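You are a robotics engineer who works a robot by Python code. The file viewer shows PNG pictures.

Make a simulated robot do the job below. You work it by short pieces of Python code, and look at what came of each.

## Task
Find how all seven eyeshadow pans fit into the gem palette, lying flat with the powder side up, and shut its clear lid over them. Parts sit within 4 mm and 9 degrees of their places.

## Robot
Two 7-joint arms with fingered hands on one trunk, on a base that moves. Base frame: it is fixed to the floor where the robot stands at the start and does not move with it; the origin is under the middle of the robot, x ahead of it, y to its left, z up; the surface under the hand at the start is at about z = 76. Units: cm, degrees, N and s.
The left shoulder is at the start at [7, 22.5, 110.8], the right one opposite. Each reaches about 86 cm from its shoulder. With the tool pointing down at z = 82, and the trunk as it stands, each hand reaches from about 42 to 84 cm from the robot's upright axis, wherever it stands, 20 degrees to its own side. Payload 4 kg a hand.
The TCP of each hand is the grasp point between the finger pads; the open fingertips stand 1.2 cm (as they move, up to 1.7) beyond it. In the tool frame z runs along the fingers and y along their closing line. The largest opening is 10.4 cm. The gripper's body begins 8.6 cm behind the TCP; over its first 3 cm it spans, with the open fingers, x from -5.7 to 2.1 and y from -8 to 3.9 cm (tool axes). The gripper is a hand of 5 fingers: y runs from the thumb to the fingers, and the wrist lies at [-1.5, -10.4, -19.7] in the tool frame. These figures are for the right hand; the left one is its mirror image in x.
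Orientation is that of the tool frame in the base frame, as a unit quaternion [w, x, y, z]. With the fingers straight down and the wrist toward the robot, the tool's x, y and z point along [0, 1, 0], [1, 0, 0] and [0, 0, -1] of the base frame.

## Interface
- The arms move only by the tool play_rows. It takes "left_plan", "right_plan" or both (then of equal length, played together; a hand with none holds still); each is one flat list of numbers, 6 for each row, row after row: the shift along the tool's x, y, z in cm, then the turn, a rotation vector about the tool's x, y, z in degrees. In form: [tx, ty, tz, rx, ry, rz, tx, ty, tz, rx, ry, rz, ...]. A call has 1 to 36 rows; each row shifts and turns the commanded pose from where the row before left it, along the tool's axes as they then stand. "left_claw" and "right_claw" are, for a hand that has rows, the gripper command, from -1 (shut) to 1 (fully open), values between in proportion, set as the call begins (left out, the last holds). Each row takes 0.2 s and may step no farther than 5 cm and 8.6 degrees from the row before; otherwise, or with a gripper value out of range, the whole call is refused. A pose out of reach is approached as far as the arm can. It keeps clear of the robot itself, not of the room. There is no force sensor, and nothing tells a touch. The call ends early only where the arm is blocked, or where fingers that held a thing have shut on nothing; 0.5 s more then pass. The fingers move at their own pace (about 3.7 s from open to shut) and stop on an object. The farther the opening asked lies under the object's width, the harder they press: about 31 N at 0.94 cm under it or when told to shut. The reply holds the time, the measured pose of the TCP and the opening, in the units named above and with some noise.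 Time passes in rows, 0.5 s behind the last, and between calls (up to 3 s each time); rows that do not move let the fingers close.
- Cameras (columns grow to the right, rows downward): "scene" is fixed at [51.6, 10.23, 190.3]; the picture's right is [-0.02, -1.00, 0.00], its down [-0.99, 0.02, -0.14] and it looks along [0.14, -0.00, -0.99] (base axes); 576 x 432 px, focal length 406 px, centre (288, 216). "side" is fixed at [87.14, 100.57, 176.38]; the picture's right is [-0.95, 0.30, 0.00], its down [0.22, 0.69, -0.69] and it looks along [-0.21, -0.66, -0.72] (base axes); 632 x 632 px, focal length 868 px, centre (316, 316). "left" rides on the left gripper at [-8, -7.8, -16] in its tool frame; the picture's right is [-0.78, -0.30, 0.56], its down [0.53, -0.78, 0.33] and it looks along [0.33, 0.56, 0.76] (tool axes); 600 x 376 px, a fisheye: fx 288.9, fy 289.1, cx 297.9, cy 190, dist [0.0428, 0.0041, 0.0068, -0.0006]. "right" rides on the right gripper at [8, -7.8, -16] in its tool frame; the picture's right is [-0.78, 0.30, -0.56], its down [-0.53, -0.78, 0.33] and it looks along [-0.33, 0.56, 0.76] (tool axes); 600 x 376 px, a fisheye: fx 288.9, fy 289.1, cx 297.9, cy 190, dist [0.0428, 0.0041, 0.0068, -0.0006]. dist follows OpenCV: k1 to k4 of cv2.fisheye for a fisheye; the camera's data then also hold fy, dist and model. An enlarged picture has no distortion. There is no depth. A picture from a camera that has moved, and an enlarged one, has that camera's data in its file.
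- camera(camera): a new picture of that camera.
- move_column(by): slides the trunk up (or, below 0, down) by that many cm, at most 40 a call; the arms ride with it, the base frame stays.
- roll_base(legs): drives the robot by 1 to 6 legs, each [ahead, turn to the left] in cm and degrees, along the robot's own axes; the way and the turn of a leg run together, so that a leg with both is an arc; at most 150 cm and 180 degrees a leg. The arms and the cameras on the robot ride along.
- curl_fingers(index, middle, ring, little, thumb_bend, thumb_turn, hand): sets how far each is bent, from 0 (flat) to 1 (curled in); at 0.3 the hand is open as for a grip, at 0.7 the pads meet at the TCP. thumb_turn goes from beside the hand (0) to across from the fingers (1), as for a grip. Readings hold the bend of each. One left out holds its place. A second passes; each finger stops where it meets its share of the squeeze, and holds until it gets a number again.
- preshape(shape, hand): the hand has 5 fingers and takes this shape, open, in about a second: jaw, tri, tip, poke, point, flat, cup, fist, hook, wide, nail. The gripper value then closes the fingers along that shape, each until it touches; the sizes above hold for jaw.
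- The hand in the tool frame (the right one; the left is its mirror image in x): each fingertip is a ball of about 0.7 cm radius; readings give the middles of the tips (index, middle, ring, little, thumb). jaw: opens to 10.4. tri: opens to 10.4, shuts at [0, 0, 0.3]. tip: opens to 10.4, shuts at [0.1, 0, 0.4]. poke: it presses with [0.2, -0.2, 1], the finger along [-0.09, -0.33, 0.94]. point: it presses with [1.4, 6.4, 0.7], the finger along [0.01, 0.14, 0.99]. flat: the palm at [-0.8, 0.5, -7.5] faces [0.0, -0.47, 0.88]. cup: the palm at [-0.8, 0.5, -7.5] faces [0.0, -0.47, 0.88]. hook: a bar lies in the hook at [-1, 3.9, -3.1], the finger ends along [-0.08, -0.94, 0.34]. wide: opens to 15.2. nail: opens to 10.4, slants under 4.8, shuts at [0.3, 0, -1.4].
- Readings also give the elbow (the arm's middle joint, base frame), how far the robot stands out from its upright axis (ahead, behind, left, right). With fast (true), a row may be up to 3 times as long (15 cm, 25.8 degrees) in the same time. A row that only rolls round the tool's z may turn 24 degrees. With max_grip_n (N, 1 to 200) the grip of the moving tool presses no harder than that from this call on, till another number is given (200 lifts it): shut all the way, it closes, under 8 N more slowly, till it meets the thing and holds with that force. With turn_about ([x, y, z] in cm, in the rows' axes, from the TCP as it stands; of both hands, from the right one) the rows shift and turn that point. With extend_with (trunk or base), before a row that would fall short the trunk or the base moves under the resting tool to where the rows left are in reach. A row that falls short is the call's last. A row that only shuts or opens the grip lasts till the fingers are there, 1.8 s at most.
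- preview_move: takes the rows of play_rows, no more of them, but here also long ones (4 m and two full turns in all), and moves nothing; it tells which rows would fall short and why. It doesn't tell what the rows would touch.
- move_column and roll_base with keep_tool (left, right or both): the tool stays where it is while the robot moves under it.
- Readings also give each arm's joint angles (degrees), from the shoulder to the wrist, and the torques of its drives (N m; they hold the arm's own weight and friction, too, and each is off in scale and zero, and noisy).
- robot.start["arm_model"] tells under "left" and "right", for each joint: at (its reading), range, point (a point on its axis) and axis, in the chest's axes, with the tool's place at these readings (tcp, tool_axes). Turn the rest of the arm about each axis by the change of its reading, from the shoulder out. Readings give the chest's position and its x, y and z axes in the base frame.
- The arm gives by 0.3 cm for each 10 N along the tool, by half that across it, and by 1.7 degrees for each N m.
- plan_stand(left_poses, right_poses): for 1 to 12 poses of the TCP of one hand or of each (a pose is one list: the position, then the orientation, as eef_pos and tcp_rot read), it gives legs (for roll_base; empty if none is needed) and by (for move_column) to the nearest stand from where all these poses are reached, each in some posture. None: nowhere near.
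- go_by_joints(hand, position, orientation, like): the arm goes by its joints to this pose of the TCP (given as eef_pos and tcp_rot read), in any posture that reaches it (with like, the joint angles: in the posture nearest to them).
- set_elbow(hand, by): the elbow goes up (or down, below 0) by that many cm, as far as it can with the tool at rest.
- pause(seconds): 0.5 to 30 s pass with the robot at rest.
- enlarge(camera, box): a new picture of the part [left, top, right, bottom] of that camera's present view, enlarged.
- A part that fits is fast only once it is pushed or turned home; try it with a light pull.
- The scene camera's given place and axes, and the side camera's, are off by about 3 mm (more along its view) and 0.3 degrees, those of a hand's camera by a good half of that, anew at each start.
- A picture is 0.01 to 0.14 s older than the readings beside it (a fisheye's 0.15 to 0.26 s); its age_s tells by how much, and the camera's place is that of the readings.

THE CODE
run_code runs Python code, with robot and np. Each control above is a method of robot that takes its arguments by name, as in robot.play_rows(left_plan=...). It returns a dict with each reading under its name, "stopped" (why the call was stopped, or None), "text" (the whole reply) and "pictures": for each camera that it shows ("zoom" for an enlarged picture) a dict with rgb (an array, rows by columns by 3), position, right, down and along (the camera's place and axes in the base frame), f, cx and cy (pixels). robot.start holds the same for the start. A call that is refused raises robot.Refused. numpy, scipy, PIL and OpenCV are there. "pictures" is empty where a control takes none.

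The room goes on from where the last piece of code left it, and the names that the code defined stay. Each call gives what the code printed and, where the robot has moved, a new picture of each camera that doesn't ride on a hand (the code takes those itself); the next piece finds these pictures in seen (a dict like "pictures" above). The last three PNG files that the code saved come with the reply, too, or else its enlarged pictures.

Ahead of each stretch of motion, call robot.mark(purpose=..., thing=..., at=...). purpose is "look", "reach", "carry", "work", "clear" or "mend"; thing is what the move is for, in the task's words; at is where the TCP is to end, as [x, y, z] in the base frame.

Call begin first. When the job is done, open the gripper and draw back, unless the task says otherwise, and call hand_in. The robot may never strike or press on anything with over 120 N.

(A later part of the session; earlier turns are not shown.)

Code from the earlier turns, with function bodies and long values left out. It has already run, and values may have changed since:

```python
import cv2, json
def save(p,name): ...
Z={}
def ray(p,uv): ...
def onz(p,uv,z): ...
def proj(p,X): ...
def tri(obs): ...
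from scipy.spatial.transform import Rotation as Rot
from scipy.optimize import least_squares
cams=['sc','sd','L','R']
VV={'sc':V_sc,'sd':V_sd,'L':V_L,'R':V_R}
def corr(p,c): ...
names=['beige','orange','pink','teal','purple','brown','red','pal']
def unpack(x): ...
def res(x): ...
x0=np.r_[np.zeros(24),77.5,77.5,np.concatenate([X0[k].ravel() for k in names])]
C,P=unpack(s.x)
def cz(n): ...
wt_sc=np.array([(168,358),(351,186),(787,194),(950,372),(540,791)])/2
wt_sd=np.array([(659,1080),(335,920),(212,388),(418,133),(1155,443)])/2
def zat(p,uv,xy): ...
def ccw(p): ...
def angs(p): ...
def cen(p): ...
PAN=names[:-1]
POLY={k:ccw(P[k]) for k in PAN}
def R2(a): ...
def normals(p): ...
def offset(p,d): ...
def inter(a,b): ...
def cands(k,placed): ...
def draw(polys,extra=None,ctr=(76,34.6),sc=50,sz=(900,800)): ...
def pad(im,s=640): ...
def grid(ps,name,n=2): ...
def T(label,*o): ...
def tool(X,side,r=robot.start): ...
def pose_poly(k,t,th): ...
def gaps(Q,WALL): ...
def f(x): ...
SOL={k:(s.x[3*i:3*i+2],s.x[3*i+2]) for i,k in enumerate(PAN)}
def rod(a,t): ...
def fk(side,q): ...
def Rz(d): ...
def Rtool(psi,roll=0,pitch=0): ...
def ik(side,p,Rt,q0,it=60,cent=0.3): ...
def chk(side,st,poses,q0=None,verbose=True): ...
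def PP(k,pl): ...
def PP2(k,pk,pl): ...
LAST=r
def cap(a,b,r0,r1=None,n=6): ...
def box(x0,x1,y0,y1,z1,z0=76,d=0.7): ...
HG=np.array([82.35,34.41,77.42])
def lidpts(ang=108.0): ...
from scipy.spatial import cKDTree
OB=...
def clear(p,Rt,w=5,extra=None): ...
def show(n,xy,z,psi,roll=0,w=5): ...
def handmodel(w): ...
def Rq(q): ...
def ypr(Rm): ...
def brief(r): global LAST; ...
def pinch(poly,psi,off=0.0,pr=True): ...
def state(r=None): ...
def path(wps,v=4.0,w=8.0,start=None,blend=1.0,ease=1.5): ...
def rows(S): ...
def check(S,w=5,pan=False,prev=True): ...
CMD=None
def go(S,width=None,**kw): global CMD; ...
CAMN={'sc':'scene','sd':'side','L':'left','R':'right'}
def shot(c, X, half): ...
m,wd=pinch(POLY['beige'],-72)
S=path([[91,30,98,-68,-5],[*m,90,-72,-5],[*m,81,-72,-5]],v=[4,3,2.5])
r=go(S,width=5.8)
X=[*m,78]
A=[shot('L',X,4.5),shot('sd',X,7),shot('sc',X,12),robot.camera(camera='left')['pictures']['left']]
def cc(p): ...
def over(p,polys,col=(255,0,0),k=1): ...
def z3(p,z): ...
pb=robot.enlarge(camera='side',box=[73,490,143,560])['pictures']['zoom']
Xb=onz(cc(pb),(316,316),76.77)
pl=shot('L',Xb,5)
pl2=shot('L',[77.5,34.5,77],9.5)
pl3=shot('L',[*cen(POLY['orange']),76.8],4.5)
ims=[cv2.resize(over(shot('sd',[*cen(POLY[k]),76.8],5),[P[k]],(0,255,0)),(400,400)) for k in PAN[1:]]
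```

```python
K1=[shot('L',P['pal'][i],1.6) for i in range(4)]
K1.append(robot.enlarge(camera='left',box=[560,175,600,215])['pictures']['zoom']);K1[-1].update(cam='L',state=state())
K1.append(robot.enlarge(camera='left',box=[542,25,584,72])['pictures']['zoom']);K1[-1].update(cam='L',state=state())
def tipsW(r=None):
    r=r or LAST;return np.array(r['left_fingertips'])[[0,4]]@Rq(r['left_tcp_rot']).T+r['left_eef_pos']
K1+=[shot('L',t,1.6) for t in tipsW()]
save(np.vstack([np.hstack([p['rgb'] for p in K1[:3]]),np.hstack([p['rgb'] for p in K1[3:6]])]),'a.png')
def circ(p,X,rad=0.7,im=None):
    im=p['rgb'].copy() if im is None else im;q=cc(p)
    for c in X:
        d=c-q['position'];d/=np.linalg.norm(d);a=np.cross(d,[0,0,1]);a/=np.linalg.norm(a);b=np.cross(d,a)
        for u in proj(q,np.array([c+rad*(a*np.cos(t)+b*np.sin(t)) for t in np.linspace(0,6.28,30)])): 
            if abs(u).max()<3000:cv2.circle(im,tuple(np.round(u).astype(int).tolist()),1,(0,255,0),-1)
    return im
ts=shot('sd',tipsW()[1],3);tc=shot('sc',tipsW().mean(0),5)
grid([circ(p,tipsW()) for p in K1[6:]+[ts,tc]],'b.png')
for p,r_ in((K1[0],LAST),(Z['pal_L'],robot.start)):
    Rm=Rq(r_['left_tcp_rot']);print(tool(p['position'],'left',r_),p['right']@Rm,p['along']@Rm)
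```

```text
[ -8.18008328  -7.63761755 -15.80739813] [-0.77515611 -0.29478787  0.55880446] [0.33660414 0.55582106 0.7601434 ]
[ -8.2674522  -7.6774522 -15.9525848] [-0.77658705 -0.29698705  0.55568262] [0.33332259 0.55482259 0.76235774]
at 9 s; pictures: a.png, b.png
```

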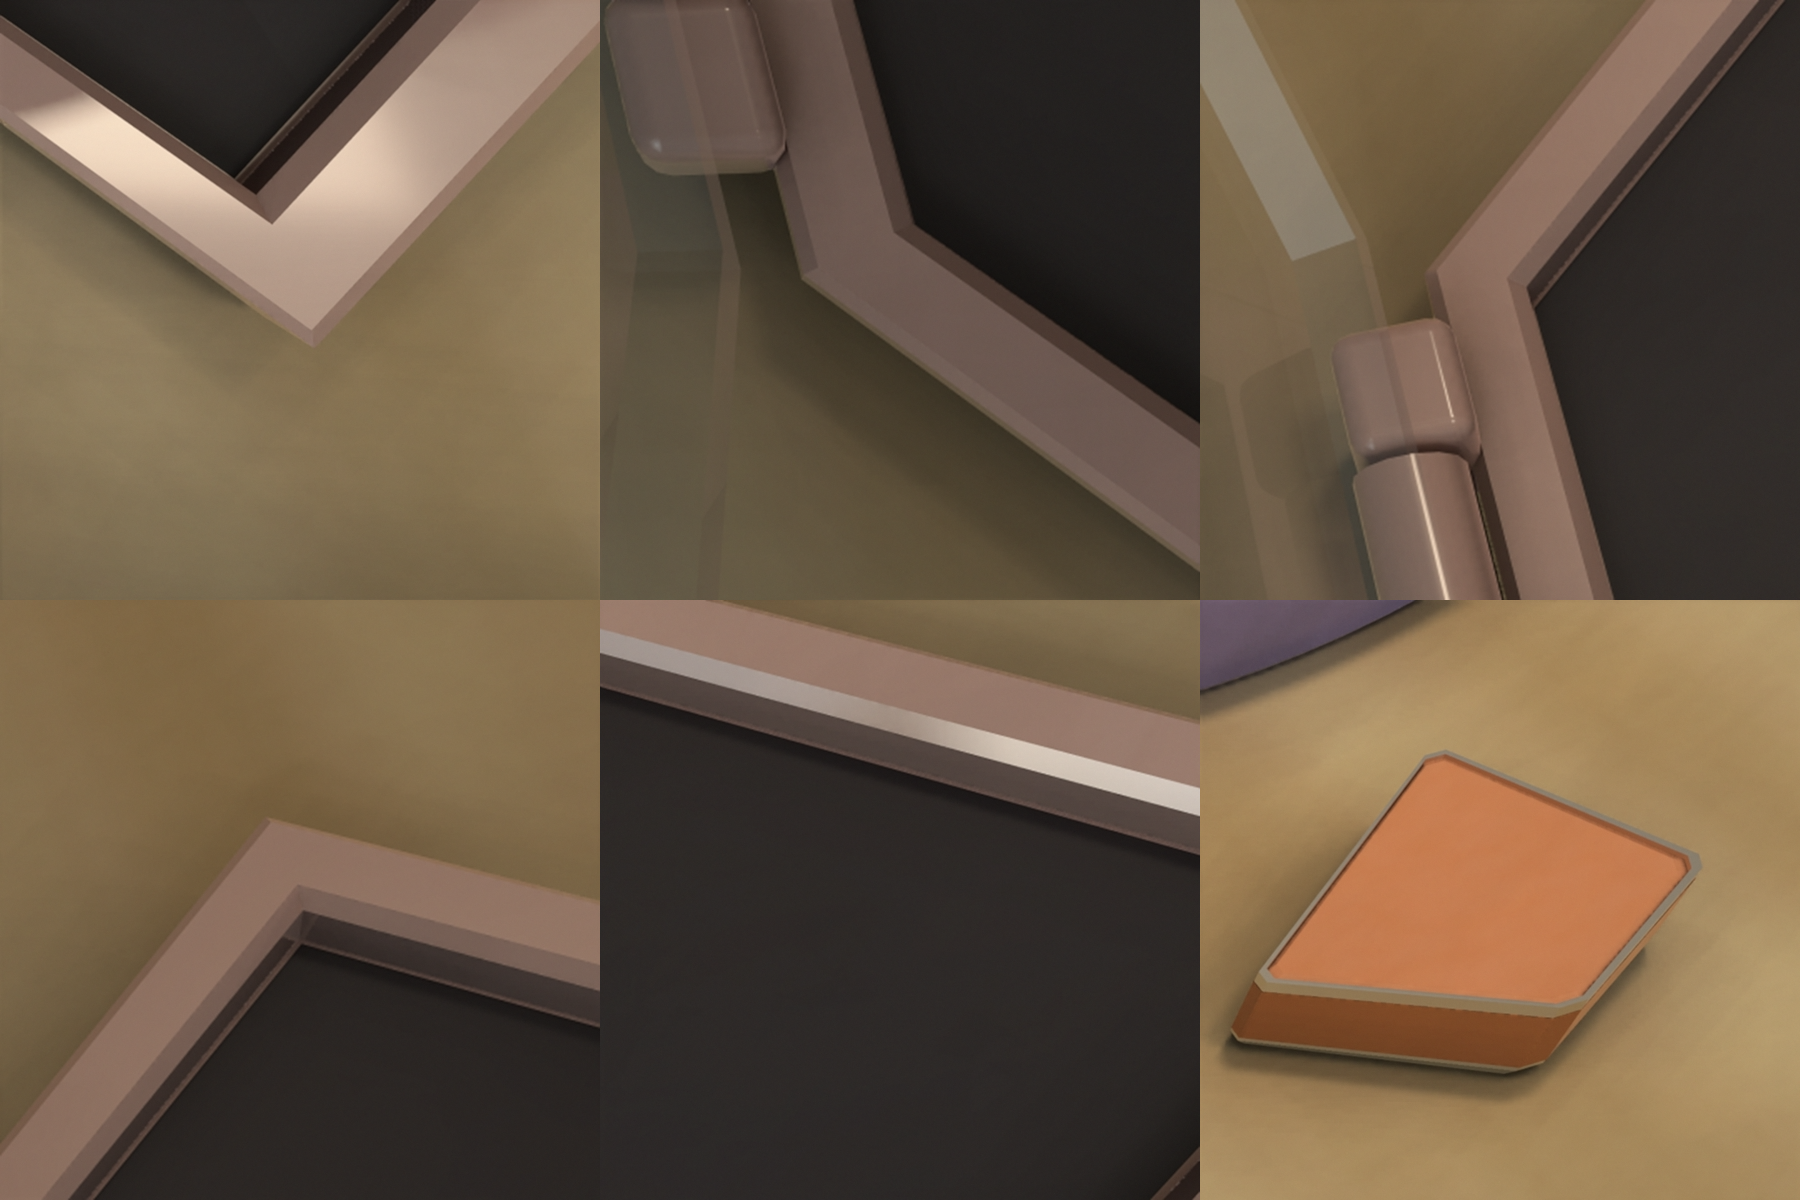

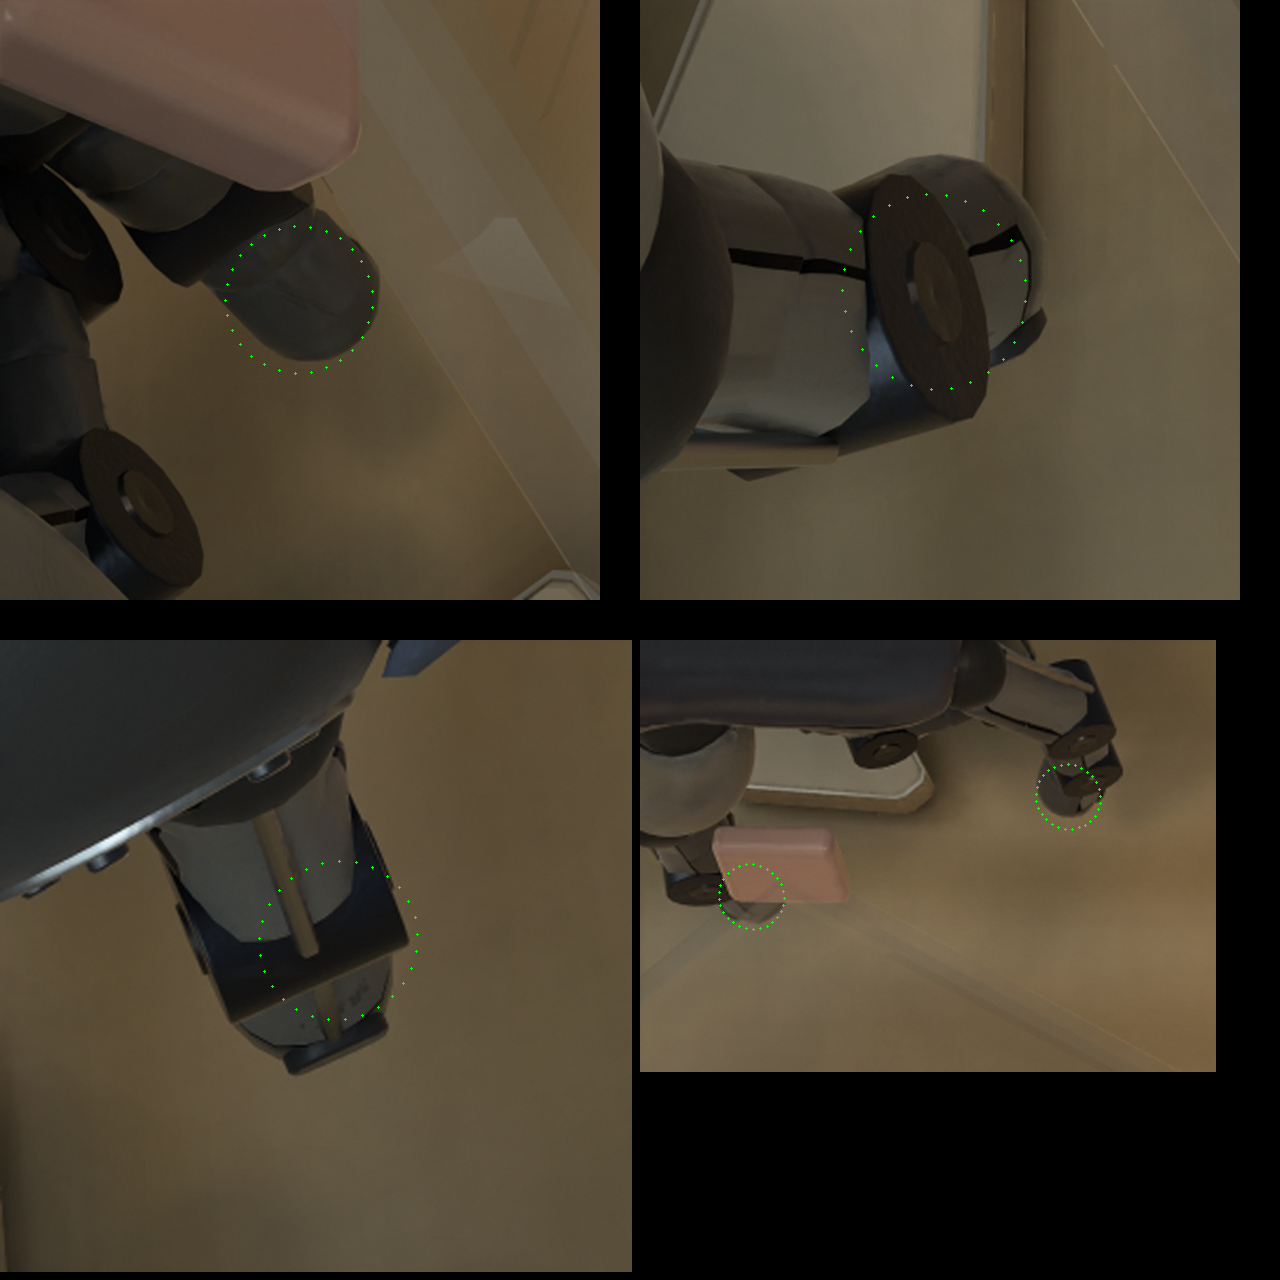

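```python
def corrL(p,c):
    q=dict(p);A=np.array([p['right'],p['down'],p['along']]).T;A2=A@Rot.from_rotvec(np.radians(c[3:6])).as_matrix()
    q['position']=np.array(p['position'])+A@c[:3];q['right'],q['down'],q['along']=A2.T;return q
OBS=[]  # (picture, cam, stop id, key, index, uv, sigma)
for c in cams:
    for k in VV[c]:
        for i,uv in enumerate(VV[c][k]): OBS.append((Z[k+'_'+c],c,0,k,i,uv,2.0))
for i,uv in enumerate([(272,224),(294,233),(307,279),(299,285)]):OBS.append((K1[i],'L',1,'pal',i,uv,1.5))
for i,uv in enumerate([(257,194),(314,225),(328,286),(303,309)]):OBS.append((K1[i],'L',1,'wt',i,uv,1.5))
for i in range(5):OBS+=[(Z['pal_sc'],'sc',0,'wt',i,wt_sc[i],2),(Z['pal_sd'],'sd',0,'wt',i,wt_sd[i],2)]
OBS+=[(K1[3],'L',1,'fl',3,(301,345),1.5),(Z['pal_sd'],'sd',0,'fl',3,(211,77.5),1.5),(pl2,'L',1,'pal',4,(578,213),4)]
for i,uv in enumerate([(54,379),(234,146),(505,257),(378,408)]):OBS.append((K1[5],'L',1,'orange',i,uv,3))
OBS+=[(K1[6],'L',1,'tip',0,(309,287),4),(K1[7],'L',1,'tip',1,(307,253),5),(ts,'sd',1,'tip',1,(313,345),5),(tc,'sc',1,'tip',0,(430,144),2),(tc,'sc',1,'tip',1,(110,252),2)]
TW1=tipsW();NS=2
def unpack2(x):
    C_,P_=unpack(x);i=len(x0);P_['wt']=z3(offset(ccw(P_['pal']),-x[i])[::-1],x[25]-x[i+1]);P_['fl']=z3(P_['wt'][:,:2],x[25]-x[i+2]);P_['tip']=TW1+x[i+3:i+9].reshape(2,3)
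    return C_,P_,x[i+9:].reshape(-1,6)
def res2(x):
    C_,P_,D=unpack2(x);r=[]
    for c in cams:
        s=0.3 if c in('sc','sd') else 0.2
        r+=list(C_[c]/s)
    r+=list((D/[.06,.06,.06,.12,.12,.12]).ravel())+list((P_['tip']-TW1).ravel()/0.1)
    for p,c,sid,k,i,uv,sg in OBS:
        q=corr(corrL(p,C_['L']),D[sid]) if c=='L' else corr(p,C_[c])
        r+=list((proj(q,P_[k][i])-uv)/sg)
    return np.array(r)
xi=np.r_[np.concatenate([C[c] for c in cams]),76.77,77.18,np.concatenate([P[k][:,:2].ravel() for k in names]),.12,.12,.6,np.zeros(6+6*NS)]
s=least_squares(res2,xi,loss='soft_l1');P_old=P;C,P,D=unpack2(s.x);XB=s.x
for c in cams:print(c,C[c].round(2))
print('D',D.round(2),'rms',np.sqrt((s.fun**2).mean()),'z',s.x[24:26].round(2),'cham',s.x[len(x0):len(x0)+3].round(3),'tip err',(P['tip']-TW1).round(2))
for k in names:print(k,(P[k]-P_old[k]).mean(0).round(2))
def cc(p): return corr(p,C[p['cam']]) if p['cam'] in('sc','sd') else corr(corrL(p,C['L']),p.get('D',np.zeros(6)))
ZT=s.x[24]
nb=onz(cc(pb),[(155,425),(228,235),(402,107),(446,135),(463,375),(255,507)],ZT)
def rigid(A,B):
    a,b=A.mean(0),B.mean(0);H=(A-a).T@(B-b);th=np.arctan2(H[0,1]-H[1,0],H[0,0]+H[1,1]);return b-R2(th)@a,th
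t,th=rigid(P['beige'][:,:2],nb[:,:2]);print(np.degrees(th),(nb-P['beige']).round(2))
print('wall foot',onz(cc(pl),[(132,300),(108,595)],ZT-.9))
```

```text
sc [-0.2  -0.48  0.25 -0.09  0.15  0.22]
sd [-0.17 -0.26 -0.31 -0.02 -0.04  0.05]
L [-0.13  0.08 -0.43  0.1   0.04  0.03]
R [-0.13  0.03  0.08  0.04 -0.01  0.02]
D [[ 0.02  0.   -0.02  0.02 -0.01  0.01]
 [-0.    0.03  0.04 -0.02  0.03 -0.04]] rms 0.5140082219086046 z [77.02 77.43] cham [0.14  0.107 0.661] tip err [[ 0.04 -0.07  0.01]
 [-0.01  0.01 -0.09]]
beige [-0.3  -0.07  0.25]
orange [-0.24 -0.05  0.25]
pink [-0.22 -0.06  0.25]
teal [-0.22 -0.05  0.25]
purple [-0.22  0.01  0.25]
brown [-0.28  0.04  0.25]
red [-0.23  0.08  0.25]
pal [-0.26 -0.06  0.26]
2.3754217600877916 [[4.4  3.35 0.  ]
 [4.56 3.49 0.  ]
 [4.67 3.36 0.  ]
 [4.61 3.4  0.  ]
 [4.4  3.27 0.  ]
 [4.34 3.51 0.  ]]
wall foot [[100.45699167  37.88233001  76.12360667]
 [100.60791364  42.99574075  76.12360667]]
at 9 s; pictures: none, as the robot has not moved
```

```python
w1=robot.enlarge(camera='scene',box=[80,35,170,115])['pictures']['zoom'];w1['cam']='sc'
w2=robot.start['pictures']['left'];w2['cam']='L'
grid([w1,cv2.resize(w2['rgb'][15:95,165:245],None,fx=8,fy=8,interpolation=cv2.INTER_CUBIC),robot.enlarge(camera='side',box=[0,440,190,632])['pictures']['zoom'],robot.camera(camera='right')['pictures']['right']],'a.png')
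```

```text
at 9 s; pictures: a.png
```

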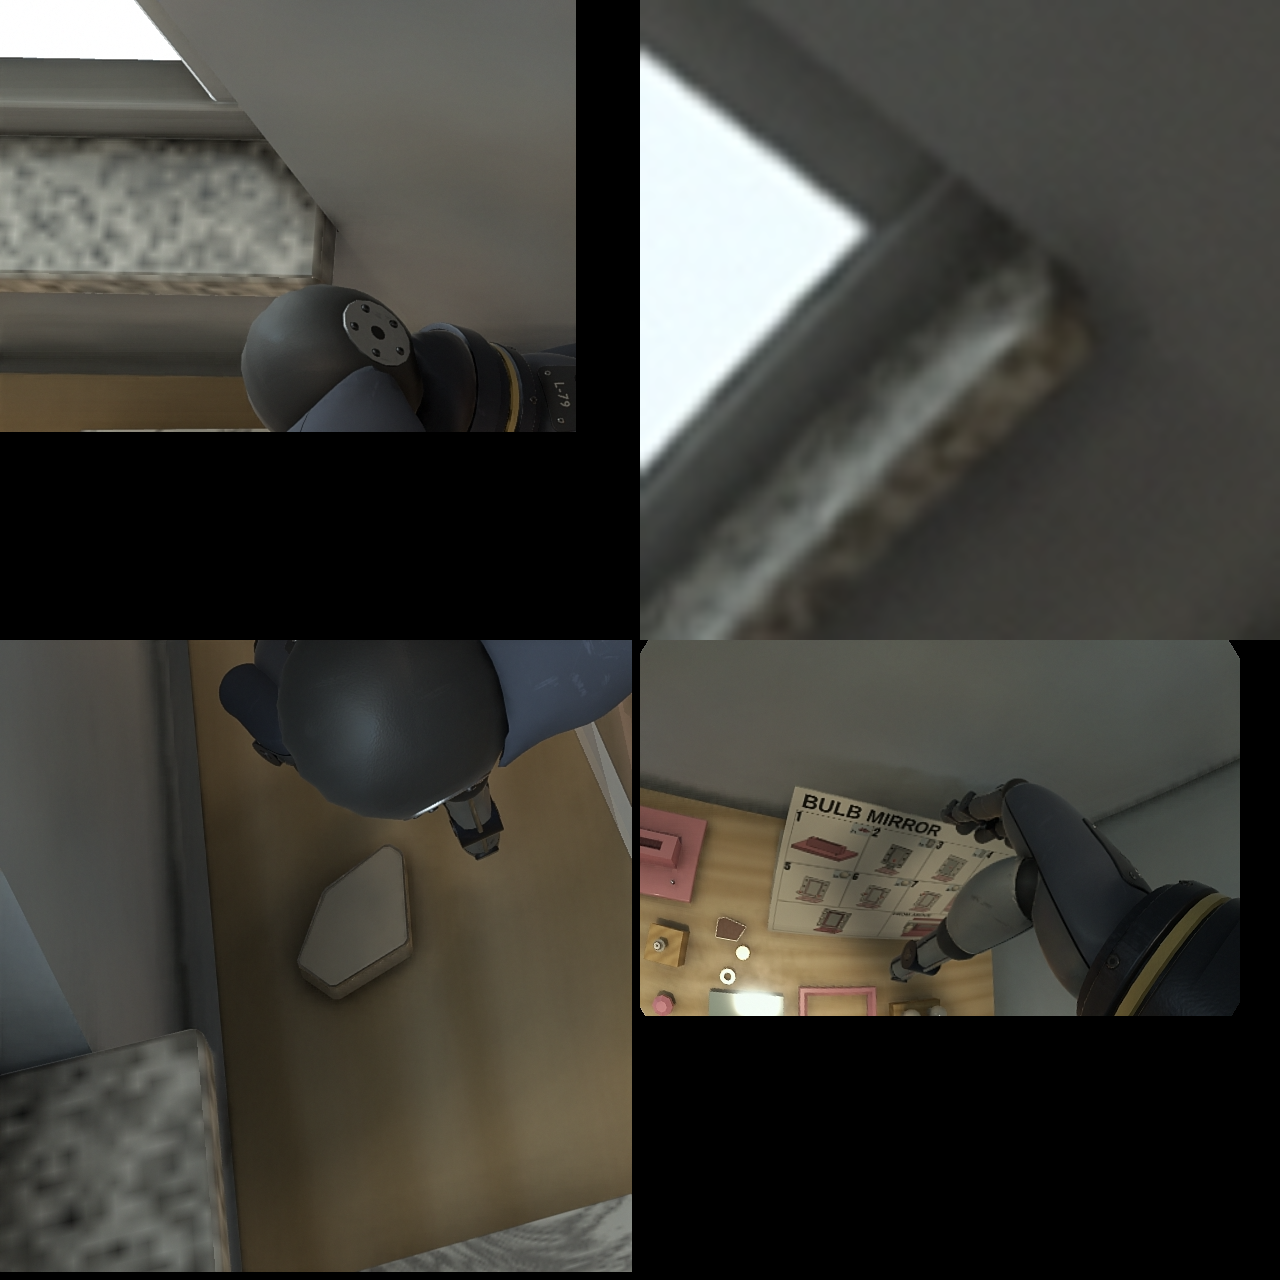

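```python
w3=robot.enlarge(camera='side',box=[0,440,190,632])['pictures']['zoom'];w3['cam']='sd'
Xs,e=tri([(cc(w1),(313,274)),(cc(w3),(196,392))]);print('sill corner',Xs,e)
print('wall at sill',onz(cc(w1),(317,205),Xs[2]),onz(cc(w3),(92,412),Xs[2]))
POLY={k:ccw(P[k]) for k in PAN};WALL=ccw(P['wt']);LOC={k:POLY[k]-cen(POLY[k]) for k in PAN}
s=least_squares(f,np.r_[np.concatenate([[*SOL[k][0],SOL[k][1]] for k in PAN]),.1,.1]);print('gaps',s.x[21:],s.fun.std())
SOL={k:(s.x[3*i:3*i+2],s.x[3*i+2]) for i,k in enumerate(PAN)}
for k in PAN:print(k,SOL[k][0].round(2),round(np.degrees(SOL[k][1])%360,1))
NOW={k:(cen(POLY[k]),0.0) for k in PAN};NOW['beige']=(R2(th)@cen(POLY['beige'])+t,th);print(NOW['beige'])
for k in OB: OB[k]=OB[k]+[-.25,-.05,.25]
HG=HG+[-.26,-.06,.25]
a=onz(cc(K1[5]),(200,391),ZT);print('pan bottom',zat(cc(K1[5]),(165,459),a))
a=onz(cc(pb),(258,503),ZT);print('pan bottom',zat(cc(pb),(265,535),a))
```

```text
sill corner [99.49965991 49.37055596 91.97218652] [np.float64(0.08839432921476136), np.float64(0.08839432921475361)]
wall at sill [103.07167168  49.29162399  91.97218652] [102.65926512  49.1216052   91.97218652]
gaps [0.11156917 0.07386743] 0.015417106201554665
beige [78.99 36.06] 186.0
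orange [76.92 29.07] 271.9
pink [77.39 39.71] 52.1
teal [75.5  32.17] 2.9
purple [79.4 31.8] 93.8
brown [74.94 36.95] 251.2
red [72.08 34.36] 109.2
(array([95.05163031, 37.35933678]), np.float64(0.04145893083705079))
pan bottom [66.70722016 21.64192052 75.94454427]
pan bottom [96.43738171 40.10412492 76.17024015]
at 9 s; pictures: 101_zoom.png
```

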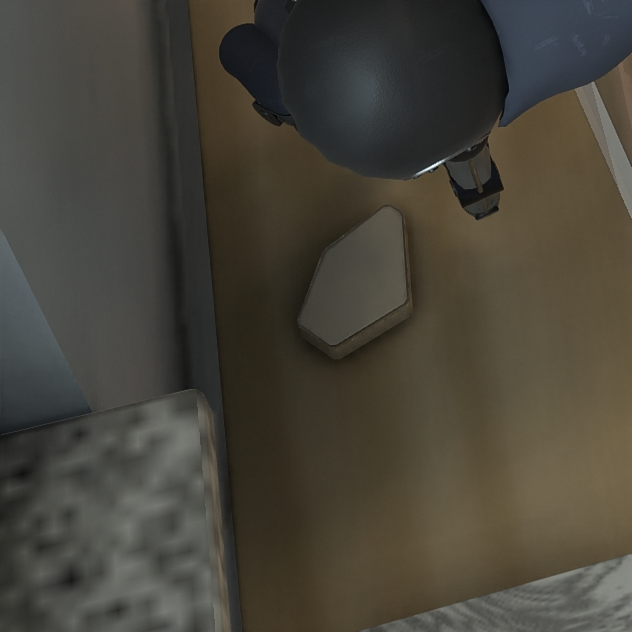

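```python
OB['wall']=np.array([[102.7+(y-49)*0.036,y,z] for y in np.arange(-30,70,1.2) for z in np.arange(76,130,1.2)]);OB['sill']=box(99.3,103,49.2,70,92.2,89)
KD={k:cKDTree(v) for k,v in OB.items()}
m,wd=pinch(pose_poly('beige',*NOW['beige']),-70);print(m)
for roll in(0,3,6,10):
    show('beige pick',m,77.4,-70,roll,5.6);show('beige place',SOL['beige'][0],78.1,113.6,roll,4.6)
check(path([[*m,79.7,-70,5],[*m,77.3,-70,5]],v=[2,1]),5.6)
```

```text
index edge 3 at 2.48/3.06 angle 6.0;  thumb edge 0 at 2.27/3.28 angle 1.0; width 4.17
[95.03836308 37.39578818]
beige pick     psi -70 roll 0 [(1.0, 'wall'), (3.3, 'sill'), (5.7, 'lid')]
beige place    psi 114 roll 0 [(0.9, 'lid'), (7.3, 'org'), (9.5, 'wall')]
beige pick     psi -70 roll 3 [(1.4, 'wall'), (4.2, 'sill'), (5.6, 'lid')]
beige place    psi 114 roll 3 [(0.9, 'lid'), (7.3, 'org'), (8.8, 'wall')]
beige pick     psi -70 roll 6 [(1.8, 'wall'), (4.9, 'sill'), (5.3, 'lid')]
beige place    psi 114 roll 6 [(0.9, 'lid'), (7.2, 'org'), (8.0, 'wall')]
beige pick     psi -70 roll 10 [(2.2, 'wall'), (4.4, 'lid'), (6.0, 'sill')]
beige place    psi 114 roll 10 [(0.8, 'lid'), (7.0, 'wall'), (7.1, 'org')]
7 rows; clear [(1.7, 'wall'), (2.3, 'lid'), (4.7, 'sill'), (10.5, 'marble')]
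every row is in reach
at 9 s; pictures: scene, side
```

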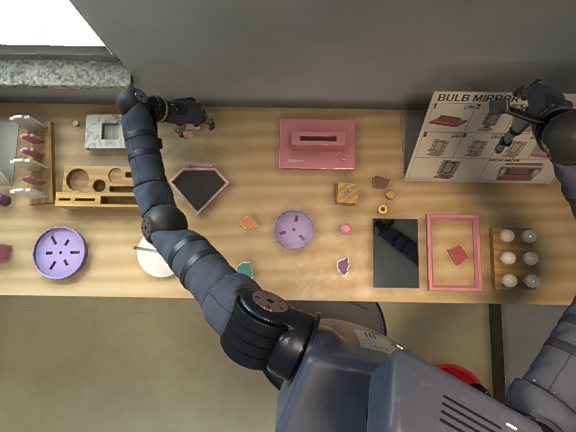

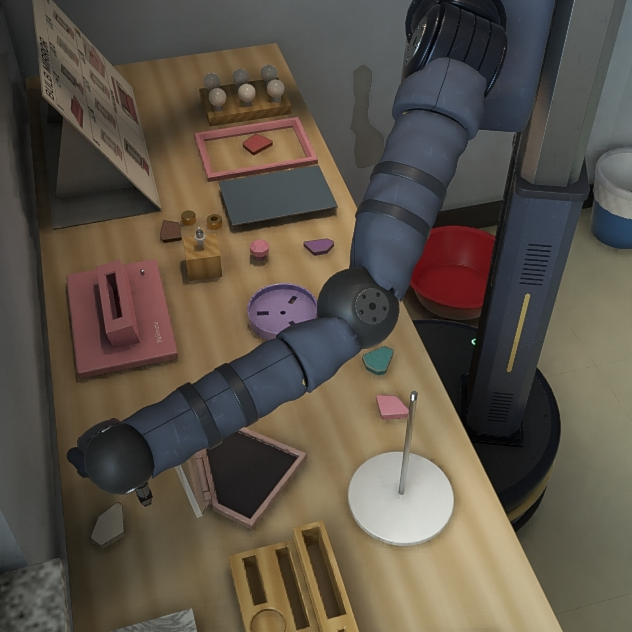

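```python
def check(S,w=5,pan=False,prev=False):
    m={}
    for a,b in zip(S[:-1],S[1:]):
        for t in(0.33,0.66,1):
            s=a*(1-t)+b*t;ex=np.array([[s[0]+2.6*np.cos(u),s[1]+2.6*np.sin(u),s[2]-.8,0.5] for u in np.arange(0,6.28,.5)]) if pan else None
            for d,k in clear(s[:3],Rtool(*s[3:]),w,ex): m[k]=min(m.get(k,99),d)
    print(len(S)-1,'rows; clear',sorted((round(d,1),k) for k,d in m.items())[:4])
    if prev: print(robot.preview_move(left_plan=rows(S))['text'].split('left fingertips')[0])
robot.mark(purpose="reach",thing="beige eyeshadow pan",at=[95.0,37.4,77.4])
r=go(path([[*m,79.5,-70,5,-1],[*m,77.45,-70,5,-1]],v=[2,0.9]))
X=[*m,77]
A=[shot('L',X,4.2),shot('sd',X,5)]
pp=z3(pose_poly('beige',*NOW['beige']),ZT)
grid([circ(p,tipsW(),im=over(p,[pp])) for p in A],'a.png');print(tipsW())
```

```text
t 11.1 stop None pos [94.86, 37.38, 77.48] ypr [-70.1   5.   -1.2] w 5.56 
 q [34.1, 52.4, 4.2, 21.0, 78.9, -78.6, -107.7] elb [65.01, 33.14, 106.58] chest [26.56, -2.77, 121.78] tips [-0.05, 3.64, 0.42] [-0.08, -3.65, 0.26]
["left joints allow a turn about the tool's z of: [0.0, -200.0]"]
 cmd-meas [ 0.18  0.02 -0.03  0.12 -0.02  0.23]
[[96.08209246 33.94254618 77.13517939]
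 [93.57367446 40.78932926 77.13599326]]
at 11 s; pictures: scene, side, a.png
```

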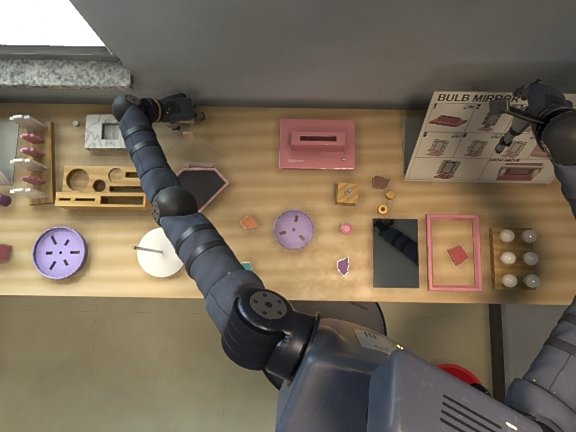

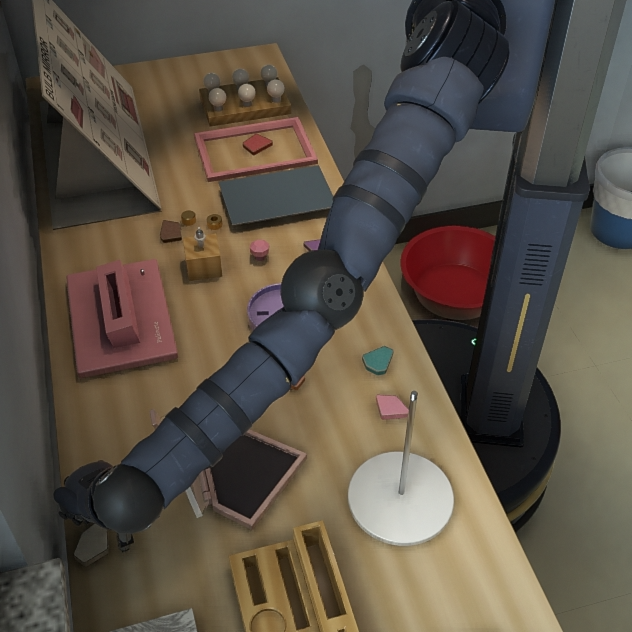

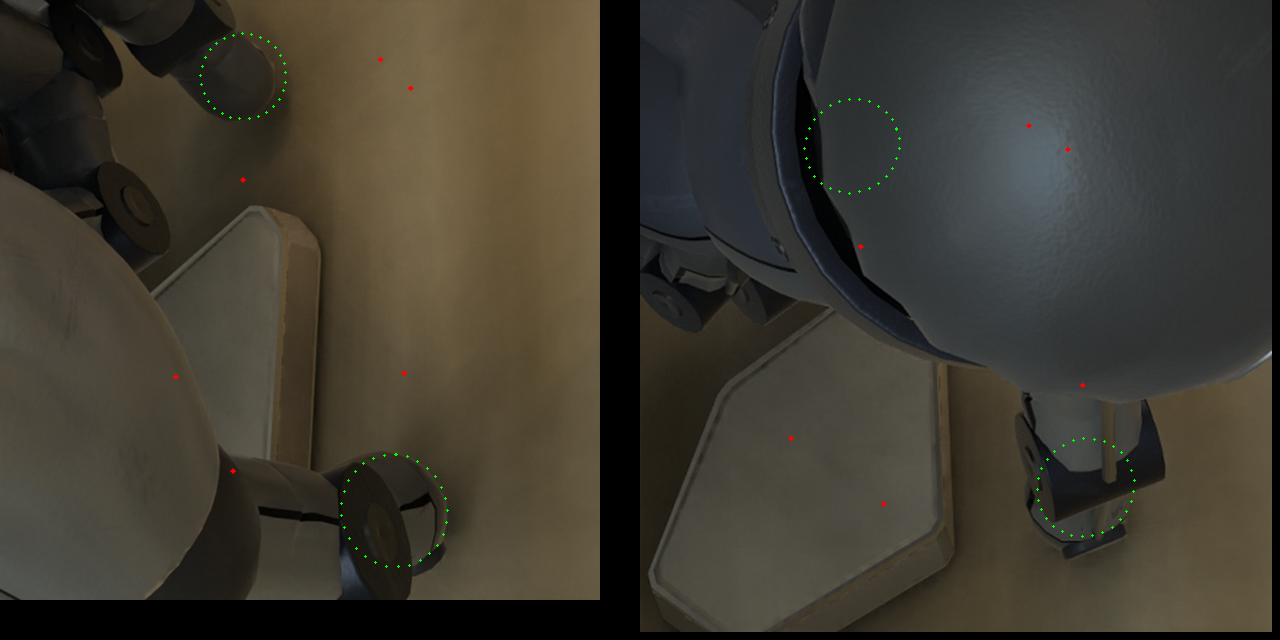

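```python
def sdbox(b):
    p=robot.enlarge(camera='side',box=b)['pictures']['zoom'];p['cam']='sd';return p
p1=sdbox([60,508,135,583])
brief(robot.pause(seconds=1.5))
p2=sdbox([60,508,135,583]);grid([p1,p2],'a.png')
```

```text
t 12.6 stop None pos [94.85, 37.41, 77.49] ypr [-70.    5.   -1.2] w 5.56 
 q [34.2, 52.5, 4.2, 20.9, 78.9, -78.7, -107.7] elb [65.27, 33.38, 106.63] chest [26.55, -2.76, 121.78] tips [-0.05, 3.64, 0.42] [-0.08, -3.65, 0.26]
at 13 s; pictures: scene, side, a.png
```

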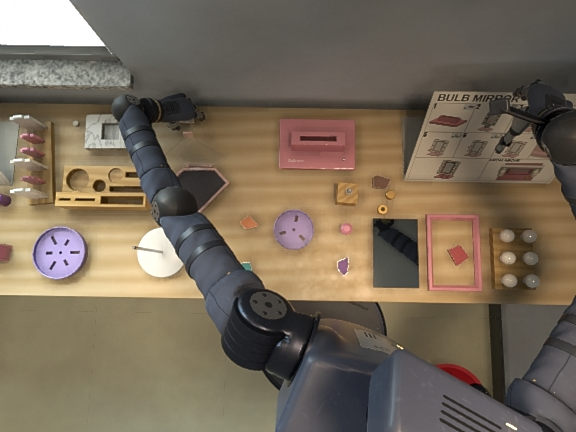

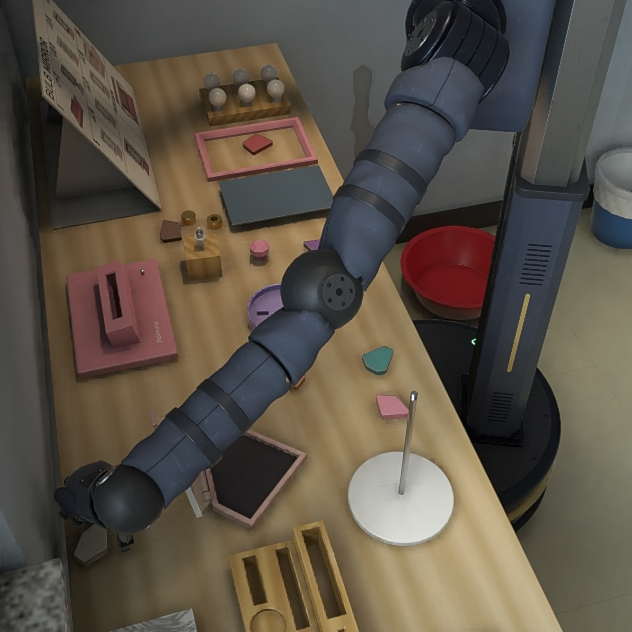

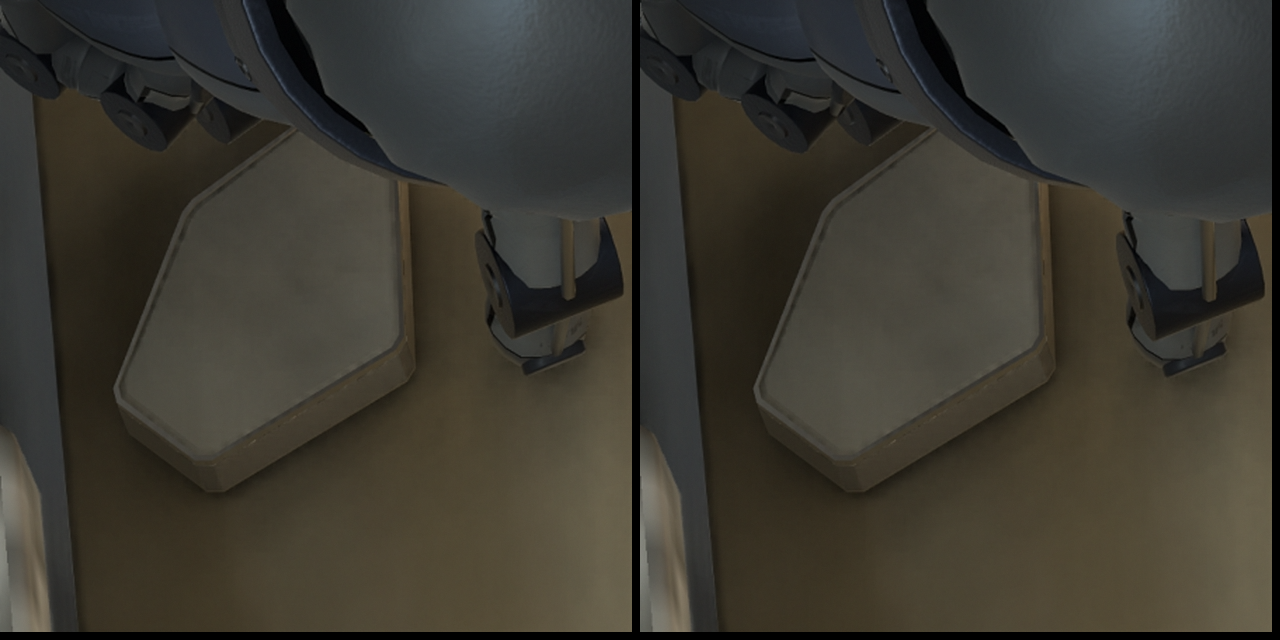

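```python
nb=onz(cc(p2),[(112,391),(186,204),(404,340),(208,466)],ZT)
t,th=rigid(P['beige'][[0,1,4,5],:2],nb[:,:2]);NOW['beige']=(R2(th)@cen(POLY['beige'])+t,th);print(NOW['beige'],np.degrees(th),nb.round(2),onz(cc(p2),(62,400),76.1))
for psi,off in((-70,0),(-75,0),(-75,-.25),(-78,-.2)):
    m,wd=pinch(pose_poly('beige',*NOW['beige']),psi,off)
    dth=np.degrees(SOL['beige'][1]-th)%360;m2,_=pinch(pose_poly('beige',*SOL['beige']),psi+dth,off,False)
    for roll in(10,13,16,20):
        show('beige pick',m,77.3,psi,roll,5.6);show('      place',m2,78.0,psi+dth,roll,4.6)
print(robot.preview_move(left_plan=rows(path([[*m,77.3,-75,13,-1]],v=1)))['text'])
```

```text
(array([97.33821257, 39.07835087]), np.float64(0.04455980071895098)) 2.5530885171399023 [[99.92 40.23 77.02]
 [98.49 37.44 77.02]
 [95.67 40.7  77.02]
 [98.71 41.88 77.02]] [100.7706843   39.59838435  76.1       ]
  index edge 3 at 2.47/3.06 angle 6.2;  thumb edge 0 at 2.26/3.28 angle 0.8; width 4.17
beige pick     psi -70 roll 10 [(0.0, 'wall'), (3.1, 'sill'), (5.2, 'lid')]
      place    psi 113 roll 10 [(0.8, 'lid'), (7.0, 'wall'), (7.2, 'org')]
beige pick     psi -70 roll 13 [(0.2, 'wall'), (3.9, 'sill'), (4.8, 'lid')]
      place    psi 113 roll 13 [(0.3, 'lid'), (6.3, 'wall'), (7.1, 'org')]
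beige pick     psi -70 roll 16 [(0.5, 'wall'), (4.4, 'lid'), (4.6, 'sill')]
      place    psi 113 roll 16 [(-0.4, 'lid'), (5.6, 'wall'), (7.1, 'org')]
beige pick     psi -70 roll 20 [(0.8, 'wall'), (3.9, 'lid'), (5.5, 'sill')]
      place    psi 113 roll 20 [(-1.3, 'lid'), (4.7, 'wall'), (7.0, 'org')]
  index edge 3 at 2.23/3.06 angle 11.2;  thumb edge 0 at 2.02/3.28 angle -4.2; width 4.21
beige pick     psi -75 roll 10 [(0.2, 'wall'), (2.5, 'sill'), (6.0, 'lid')]
      place    psi 108 roll 10 [(1.0, 'lid'), (7.0, 'org'), (7.3, 'wall')]
beige pick     psi -75 roll 13 [(0.4, 'wall'), (3.3, 'sill'), (5.5, 'lid')]
      place    psi 108 roll 13 [(0.8, 'lid'), (6.5, 'wall'), (7.0, 'org')]
beige pick     psi -75 roll 16 [(0.6, 'wall'), (4.0, 'sill'), (5.0, 'lid')]
      place    psi 108 roll 16 [(0.1, 'lid'), (5.9, 'wall'), (6.9, 'org')]
beige pick     psi -75 roll 20 [(0.9, 'wall'), (4.5, 'lid'), (4.9, 'sill')]
      place    psi 108 roll 20 [(-0.7, 'lid'), (5.0, 'wall'), (6.9, 'org')]
  index edge 3 at 1.97/3.06 angle 11.2;  thumb edge 0 at 2.27/3.28 angle -4.2; width 4.24
beige pick     psi -75 roll 10 [(0.4, 'wall'), (2.8, 'sill'), (5.9, 'lid')]
      place    psi 108 roll 10 [(0.8, 'lid'), (6.9, 'org'), (7.1, 'wall')]
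beige pick     psi -75 roll 13 [(0.6, 'wall'), (3.5, 'sill'), (5.5, 'lid')]
      place    psi 108 roll 13 [(0.6, 'lid'), (6.3, 'wall'), (6.9, 'org')]
beige pick     psi -75 roll 16 [(0.8, 'wall'), (4.2, 'sill'), (5.0, 'lid')]
      place    psi 108 roll 16 [(-0.1, 'lid'), (5.7, 'wall'), (6.8, 'org')]
beige pick     psi -75 roll 20 [(1.1, 'wall'), (4.6, 'lid'), (5.2, 'sill')]
      place    psi 108 roll 20 [(-1.0, 'lid'), (4.7, 'wall'), (6.8, 'org')]
  index edge 3 at 1.87/3.06 angle 14.2;  thumb edge 0 at 2.07/3.28 angle -7.2; width 4.28
beige pick     psi -78 roll 10 [(0.4, 'wall'), (2.3, 'sill'), (6.4, 'lid')]
      place    psi 105 roll 10 [(1.0, 'lid'), (6.8, 'org'), (7.4, 'wall')]
beige pick     psi -78 roll 13 [(0.6, 'wall'), (3.1, 'sill'), (5.9, 'lid')]
      place    psi 105 roll 13 [(0.8, 'lid'), (6.6, 'wall'), (6.8, 'org')]
beige pick     psi -78 roll 16 [(0.8, 'wall'), (3.8, 'sill'), (5.5, 'lid')]
      place    psi 105 roll 16 [(0.2, 'lid'), (5.9, 'wall'), (6.8, 'org')]
beige pick     psi -78 roll 20 [(1.1, 'wall'), (4.7, 'sill'), (4.9, 'lid')]
      place    psi 105 roll 20 [(-0.7, 'lid'), (5.0, 'wall'), (6.7, 'org')]
left hand would fall short: row 3, 4 (row 3: joint 4 at its end (1 is at the shoulder); short by 0.4 cm and 1.0 degrees; the last pose is in reach with the trunk moved by -5.0 cm; with extend_with the robot looks for a place from which the rows are in reach)
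left fingertips at the last pose, as now bent (base frame): [[98.3, 35.6, 77.0], [97.0, 39.5, 82.1], [98.2, 40.1, 83.3], [99.1, 40.5, 84.2], [96.4, 42.7, 77.0]]
at 13 s; pictures: scene, side
```

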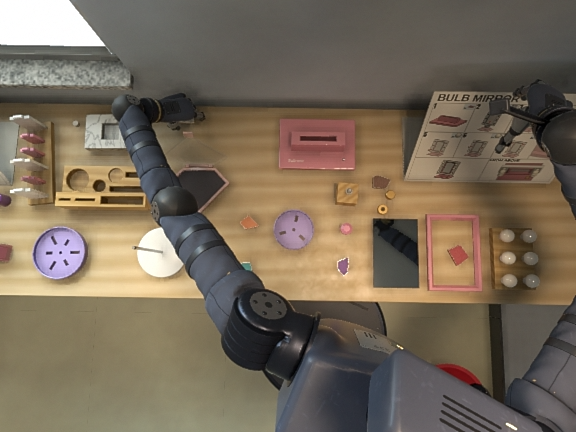

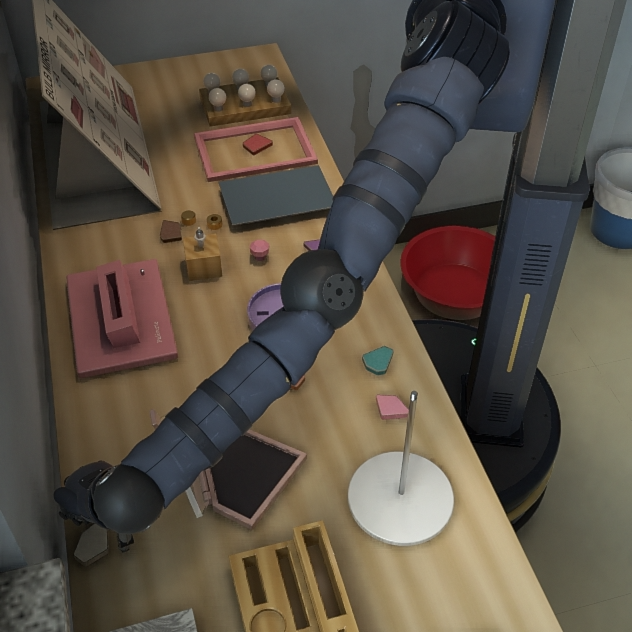

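```python
robot.mark(purpose="mend",thing="beige eyeshadow pan that slid away",at=[97.1,39.0,77.3])
brief(robot.move_column(by=-4,keep_tool="left"))
def overhand(p,w):
    s=state();S_=handmodel(w);im=p['rgb'].copy()
    for c in S_: 
        X=Rtool(*s[3:])@c[:3]+s[:3];q=cc(p);uv=proj(q,X);rr=c[3]*q['f']/((X-q['position'])@q['along'])
        cv2.circle(im,tuple(uv.round().astype(int).tolist()),int(rr),(0,255,0),-1)
    return (p['rgb']*0.88+im*0.12).astype(np.uint8)
X=[96,39,86];grid([overhand(shot('sd',X,13),5.6),overhand(shot('sc',X,11),5.6)],'a.png')
```

```text
t 13.9 stop None pos [94.93, 37.54, 77.4] ypr [-70.    5.   -1.2] w 5.58 
 q [26.5, 55.4, 6.6, 34.6, 82.2, -81.4, -98.4] elb [63.18, 35.12, 102.16] chest [26.5, -2.8, 117.75] tips [-0.05, 3.64, 0.42] [-0.08, -3.65, 0.26]
at 14 s; pictures: scene, side, a.png
```

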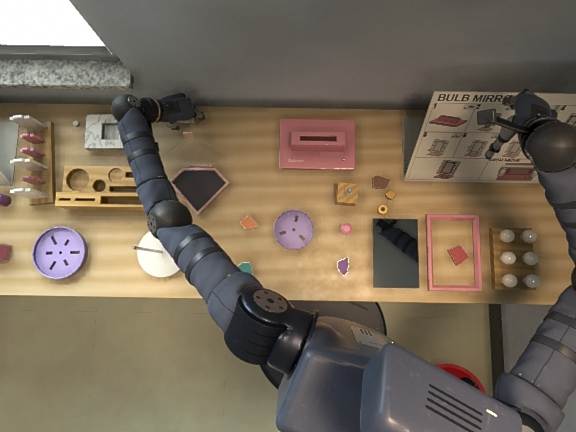

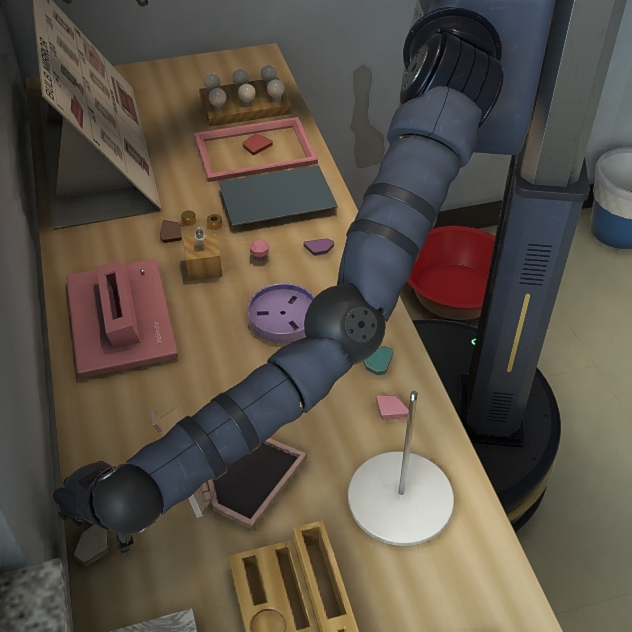

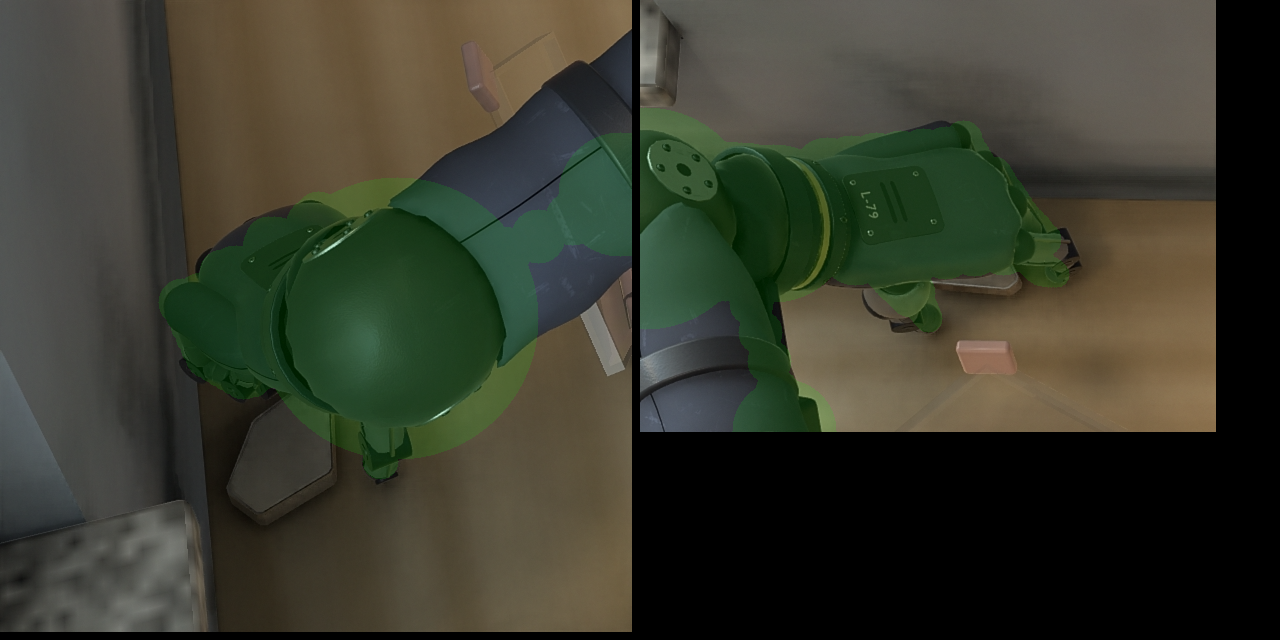

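```python
def handmodel(w):
    y=w/2+0.8;S=[]
    S+=[[-1.5,-10.4,-19.7,4.0]]+cap((-1.5,-8.3,-17),(-1.5,-6.6,-14.6),3.4)
    K=[(1.5,3.2,-7.8),(-0.6,3.5,-7.4),(-2.8,3.1,-7.6),(-4.8,2.3,-7.9)]
    for k in K: S+=cap((-1.5+(k[0]+1.5)*0.6,-3.6,-12.8),(k[0]*0.85-.22,k[1]-0.8,k[2]-0.7),1.7,1.3)+[[*k,0.95]]
    for k,pp,tp in zip(K[1:],[(-0.8,3.8,-2.45),(-2.7,3.1,-2.85),(-4.45,2.2,-3.8)],[(-.89,-.35,-4.5),(-2.52,-.68,-5.4),(-3.66,-.76,-6)]):
        dp=(tp[0],tp[1]+1.0,tp[2]+1.4);S+=cap(k,pp,0.9)+cap(pp,dp,0.9)+cap(dp,tp,0.75,n=3)
    S+=cap(K[0],(0.9,1.9+y*0.5,-3.2),0.9)+cap((0.9,1.9+y*0.5,-3.2),(0.4,y*.85+1.1,-.9),0.9,.85,3)+[[0.1,y,0.45,.7]]
    S+=cap((0.3,-2.9,-9.2),(0.2,-2.6-y*0.35,-5.6),1.5,1.3)+cap((0.2,-2.6-y*0.35,-5.6),(0,-y*.85-1.2,-1.2),1.0,0.9)+[[0,-y,.35,.75]]
    S+=[[8.5,-8.6,-17.1,2.3]]+cap((1,-8,-16.5),(8,-8.4,-16.8),1.0)
    S=np.array(S);S[:,0]*=-1;return S
m,wd=pinch(pose_poly('beige',*NOW['beige']),-76,-.25)
def tcp_for(mid,zc,psi,roll=0,pitch=-1): return [*(np.array([*mid,zc])-Rtool(psi,roll,pitch)@[-0.05,0,0.38]),psi,roll,pitch]
G=tcp_for(m,76.98,-76,15);print(G)
S=path([[95.0,37.6,78.8,-71,7,-1],[G[0],G[1],78.8,*G[3:]],G],v=[1,1.2,.7],ease=1);check(S,5.6)
r=go(S)
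X=[*m,77];A=[shot('L',X,4.2),shot('sd',X,6)]
pp=z3(pose_poly('beige',*NOW['beige']),ZT)
grid([circ(p,tipsW(),im=over(p,[pp])) for p in A],'a.png');print(tipsW())
```

```text
index edge 3 at 1.92/3.06 angle 12.2;  thumb edge 0 at 2.22/3.28 angle -5.2; width 4.26
[np.float64(97.04980203968475), np.float64(38.99486745857948), np.float64(77.35993686247585), -76, 15, -1]
7 rows; clear [(0.7, 'wall'), (4.0, 'sill'), (5.2, 'lid'), (8.3, 'marble')]
t 15.6 stop None pos [97.03, 39.03, 77.25] ypr [-75.8  15.2  -1.3] w 5.58 
 q [28.8, 55.1, 7.4, 30.5, 82.3, -78.1, -112.4] elb [63.35, 34.84, 102.35] chest [26.49, -2.81, 117.75] tips [-0.05, 3.64, 0.42] [-0.08, -3.65, 0.26]
["left joints allow a turn about the tool's z of: [10.0, -230.0]"]
 cmd-meas [ 0.02 -0.04  0.11 -0.2  -0.24  0.33]
[[97.96368337 35.50251076 76.91302077]
 [96.14937912 42.56499139 76.89666909]]
at 16 s; pictures: scene, side, a.png
```

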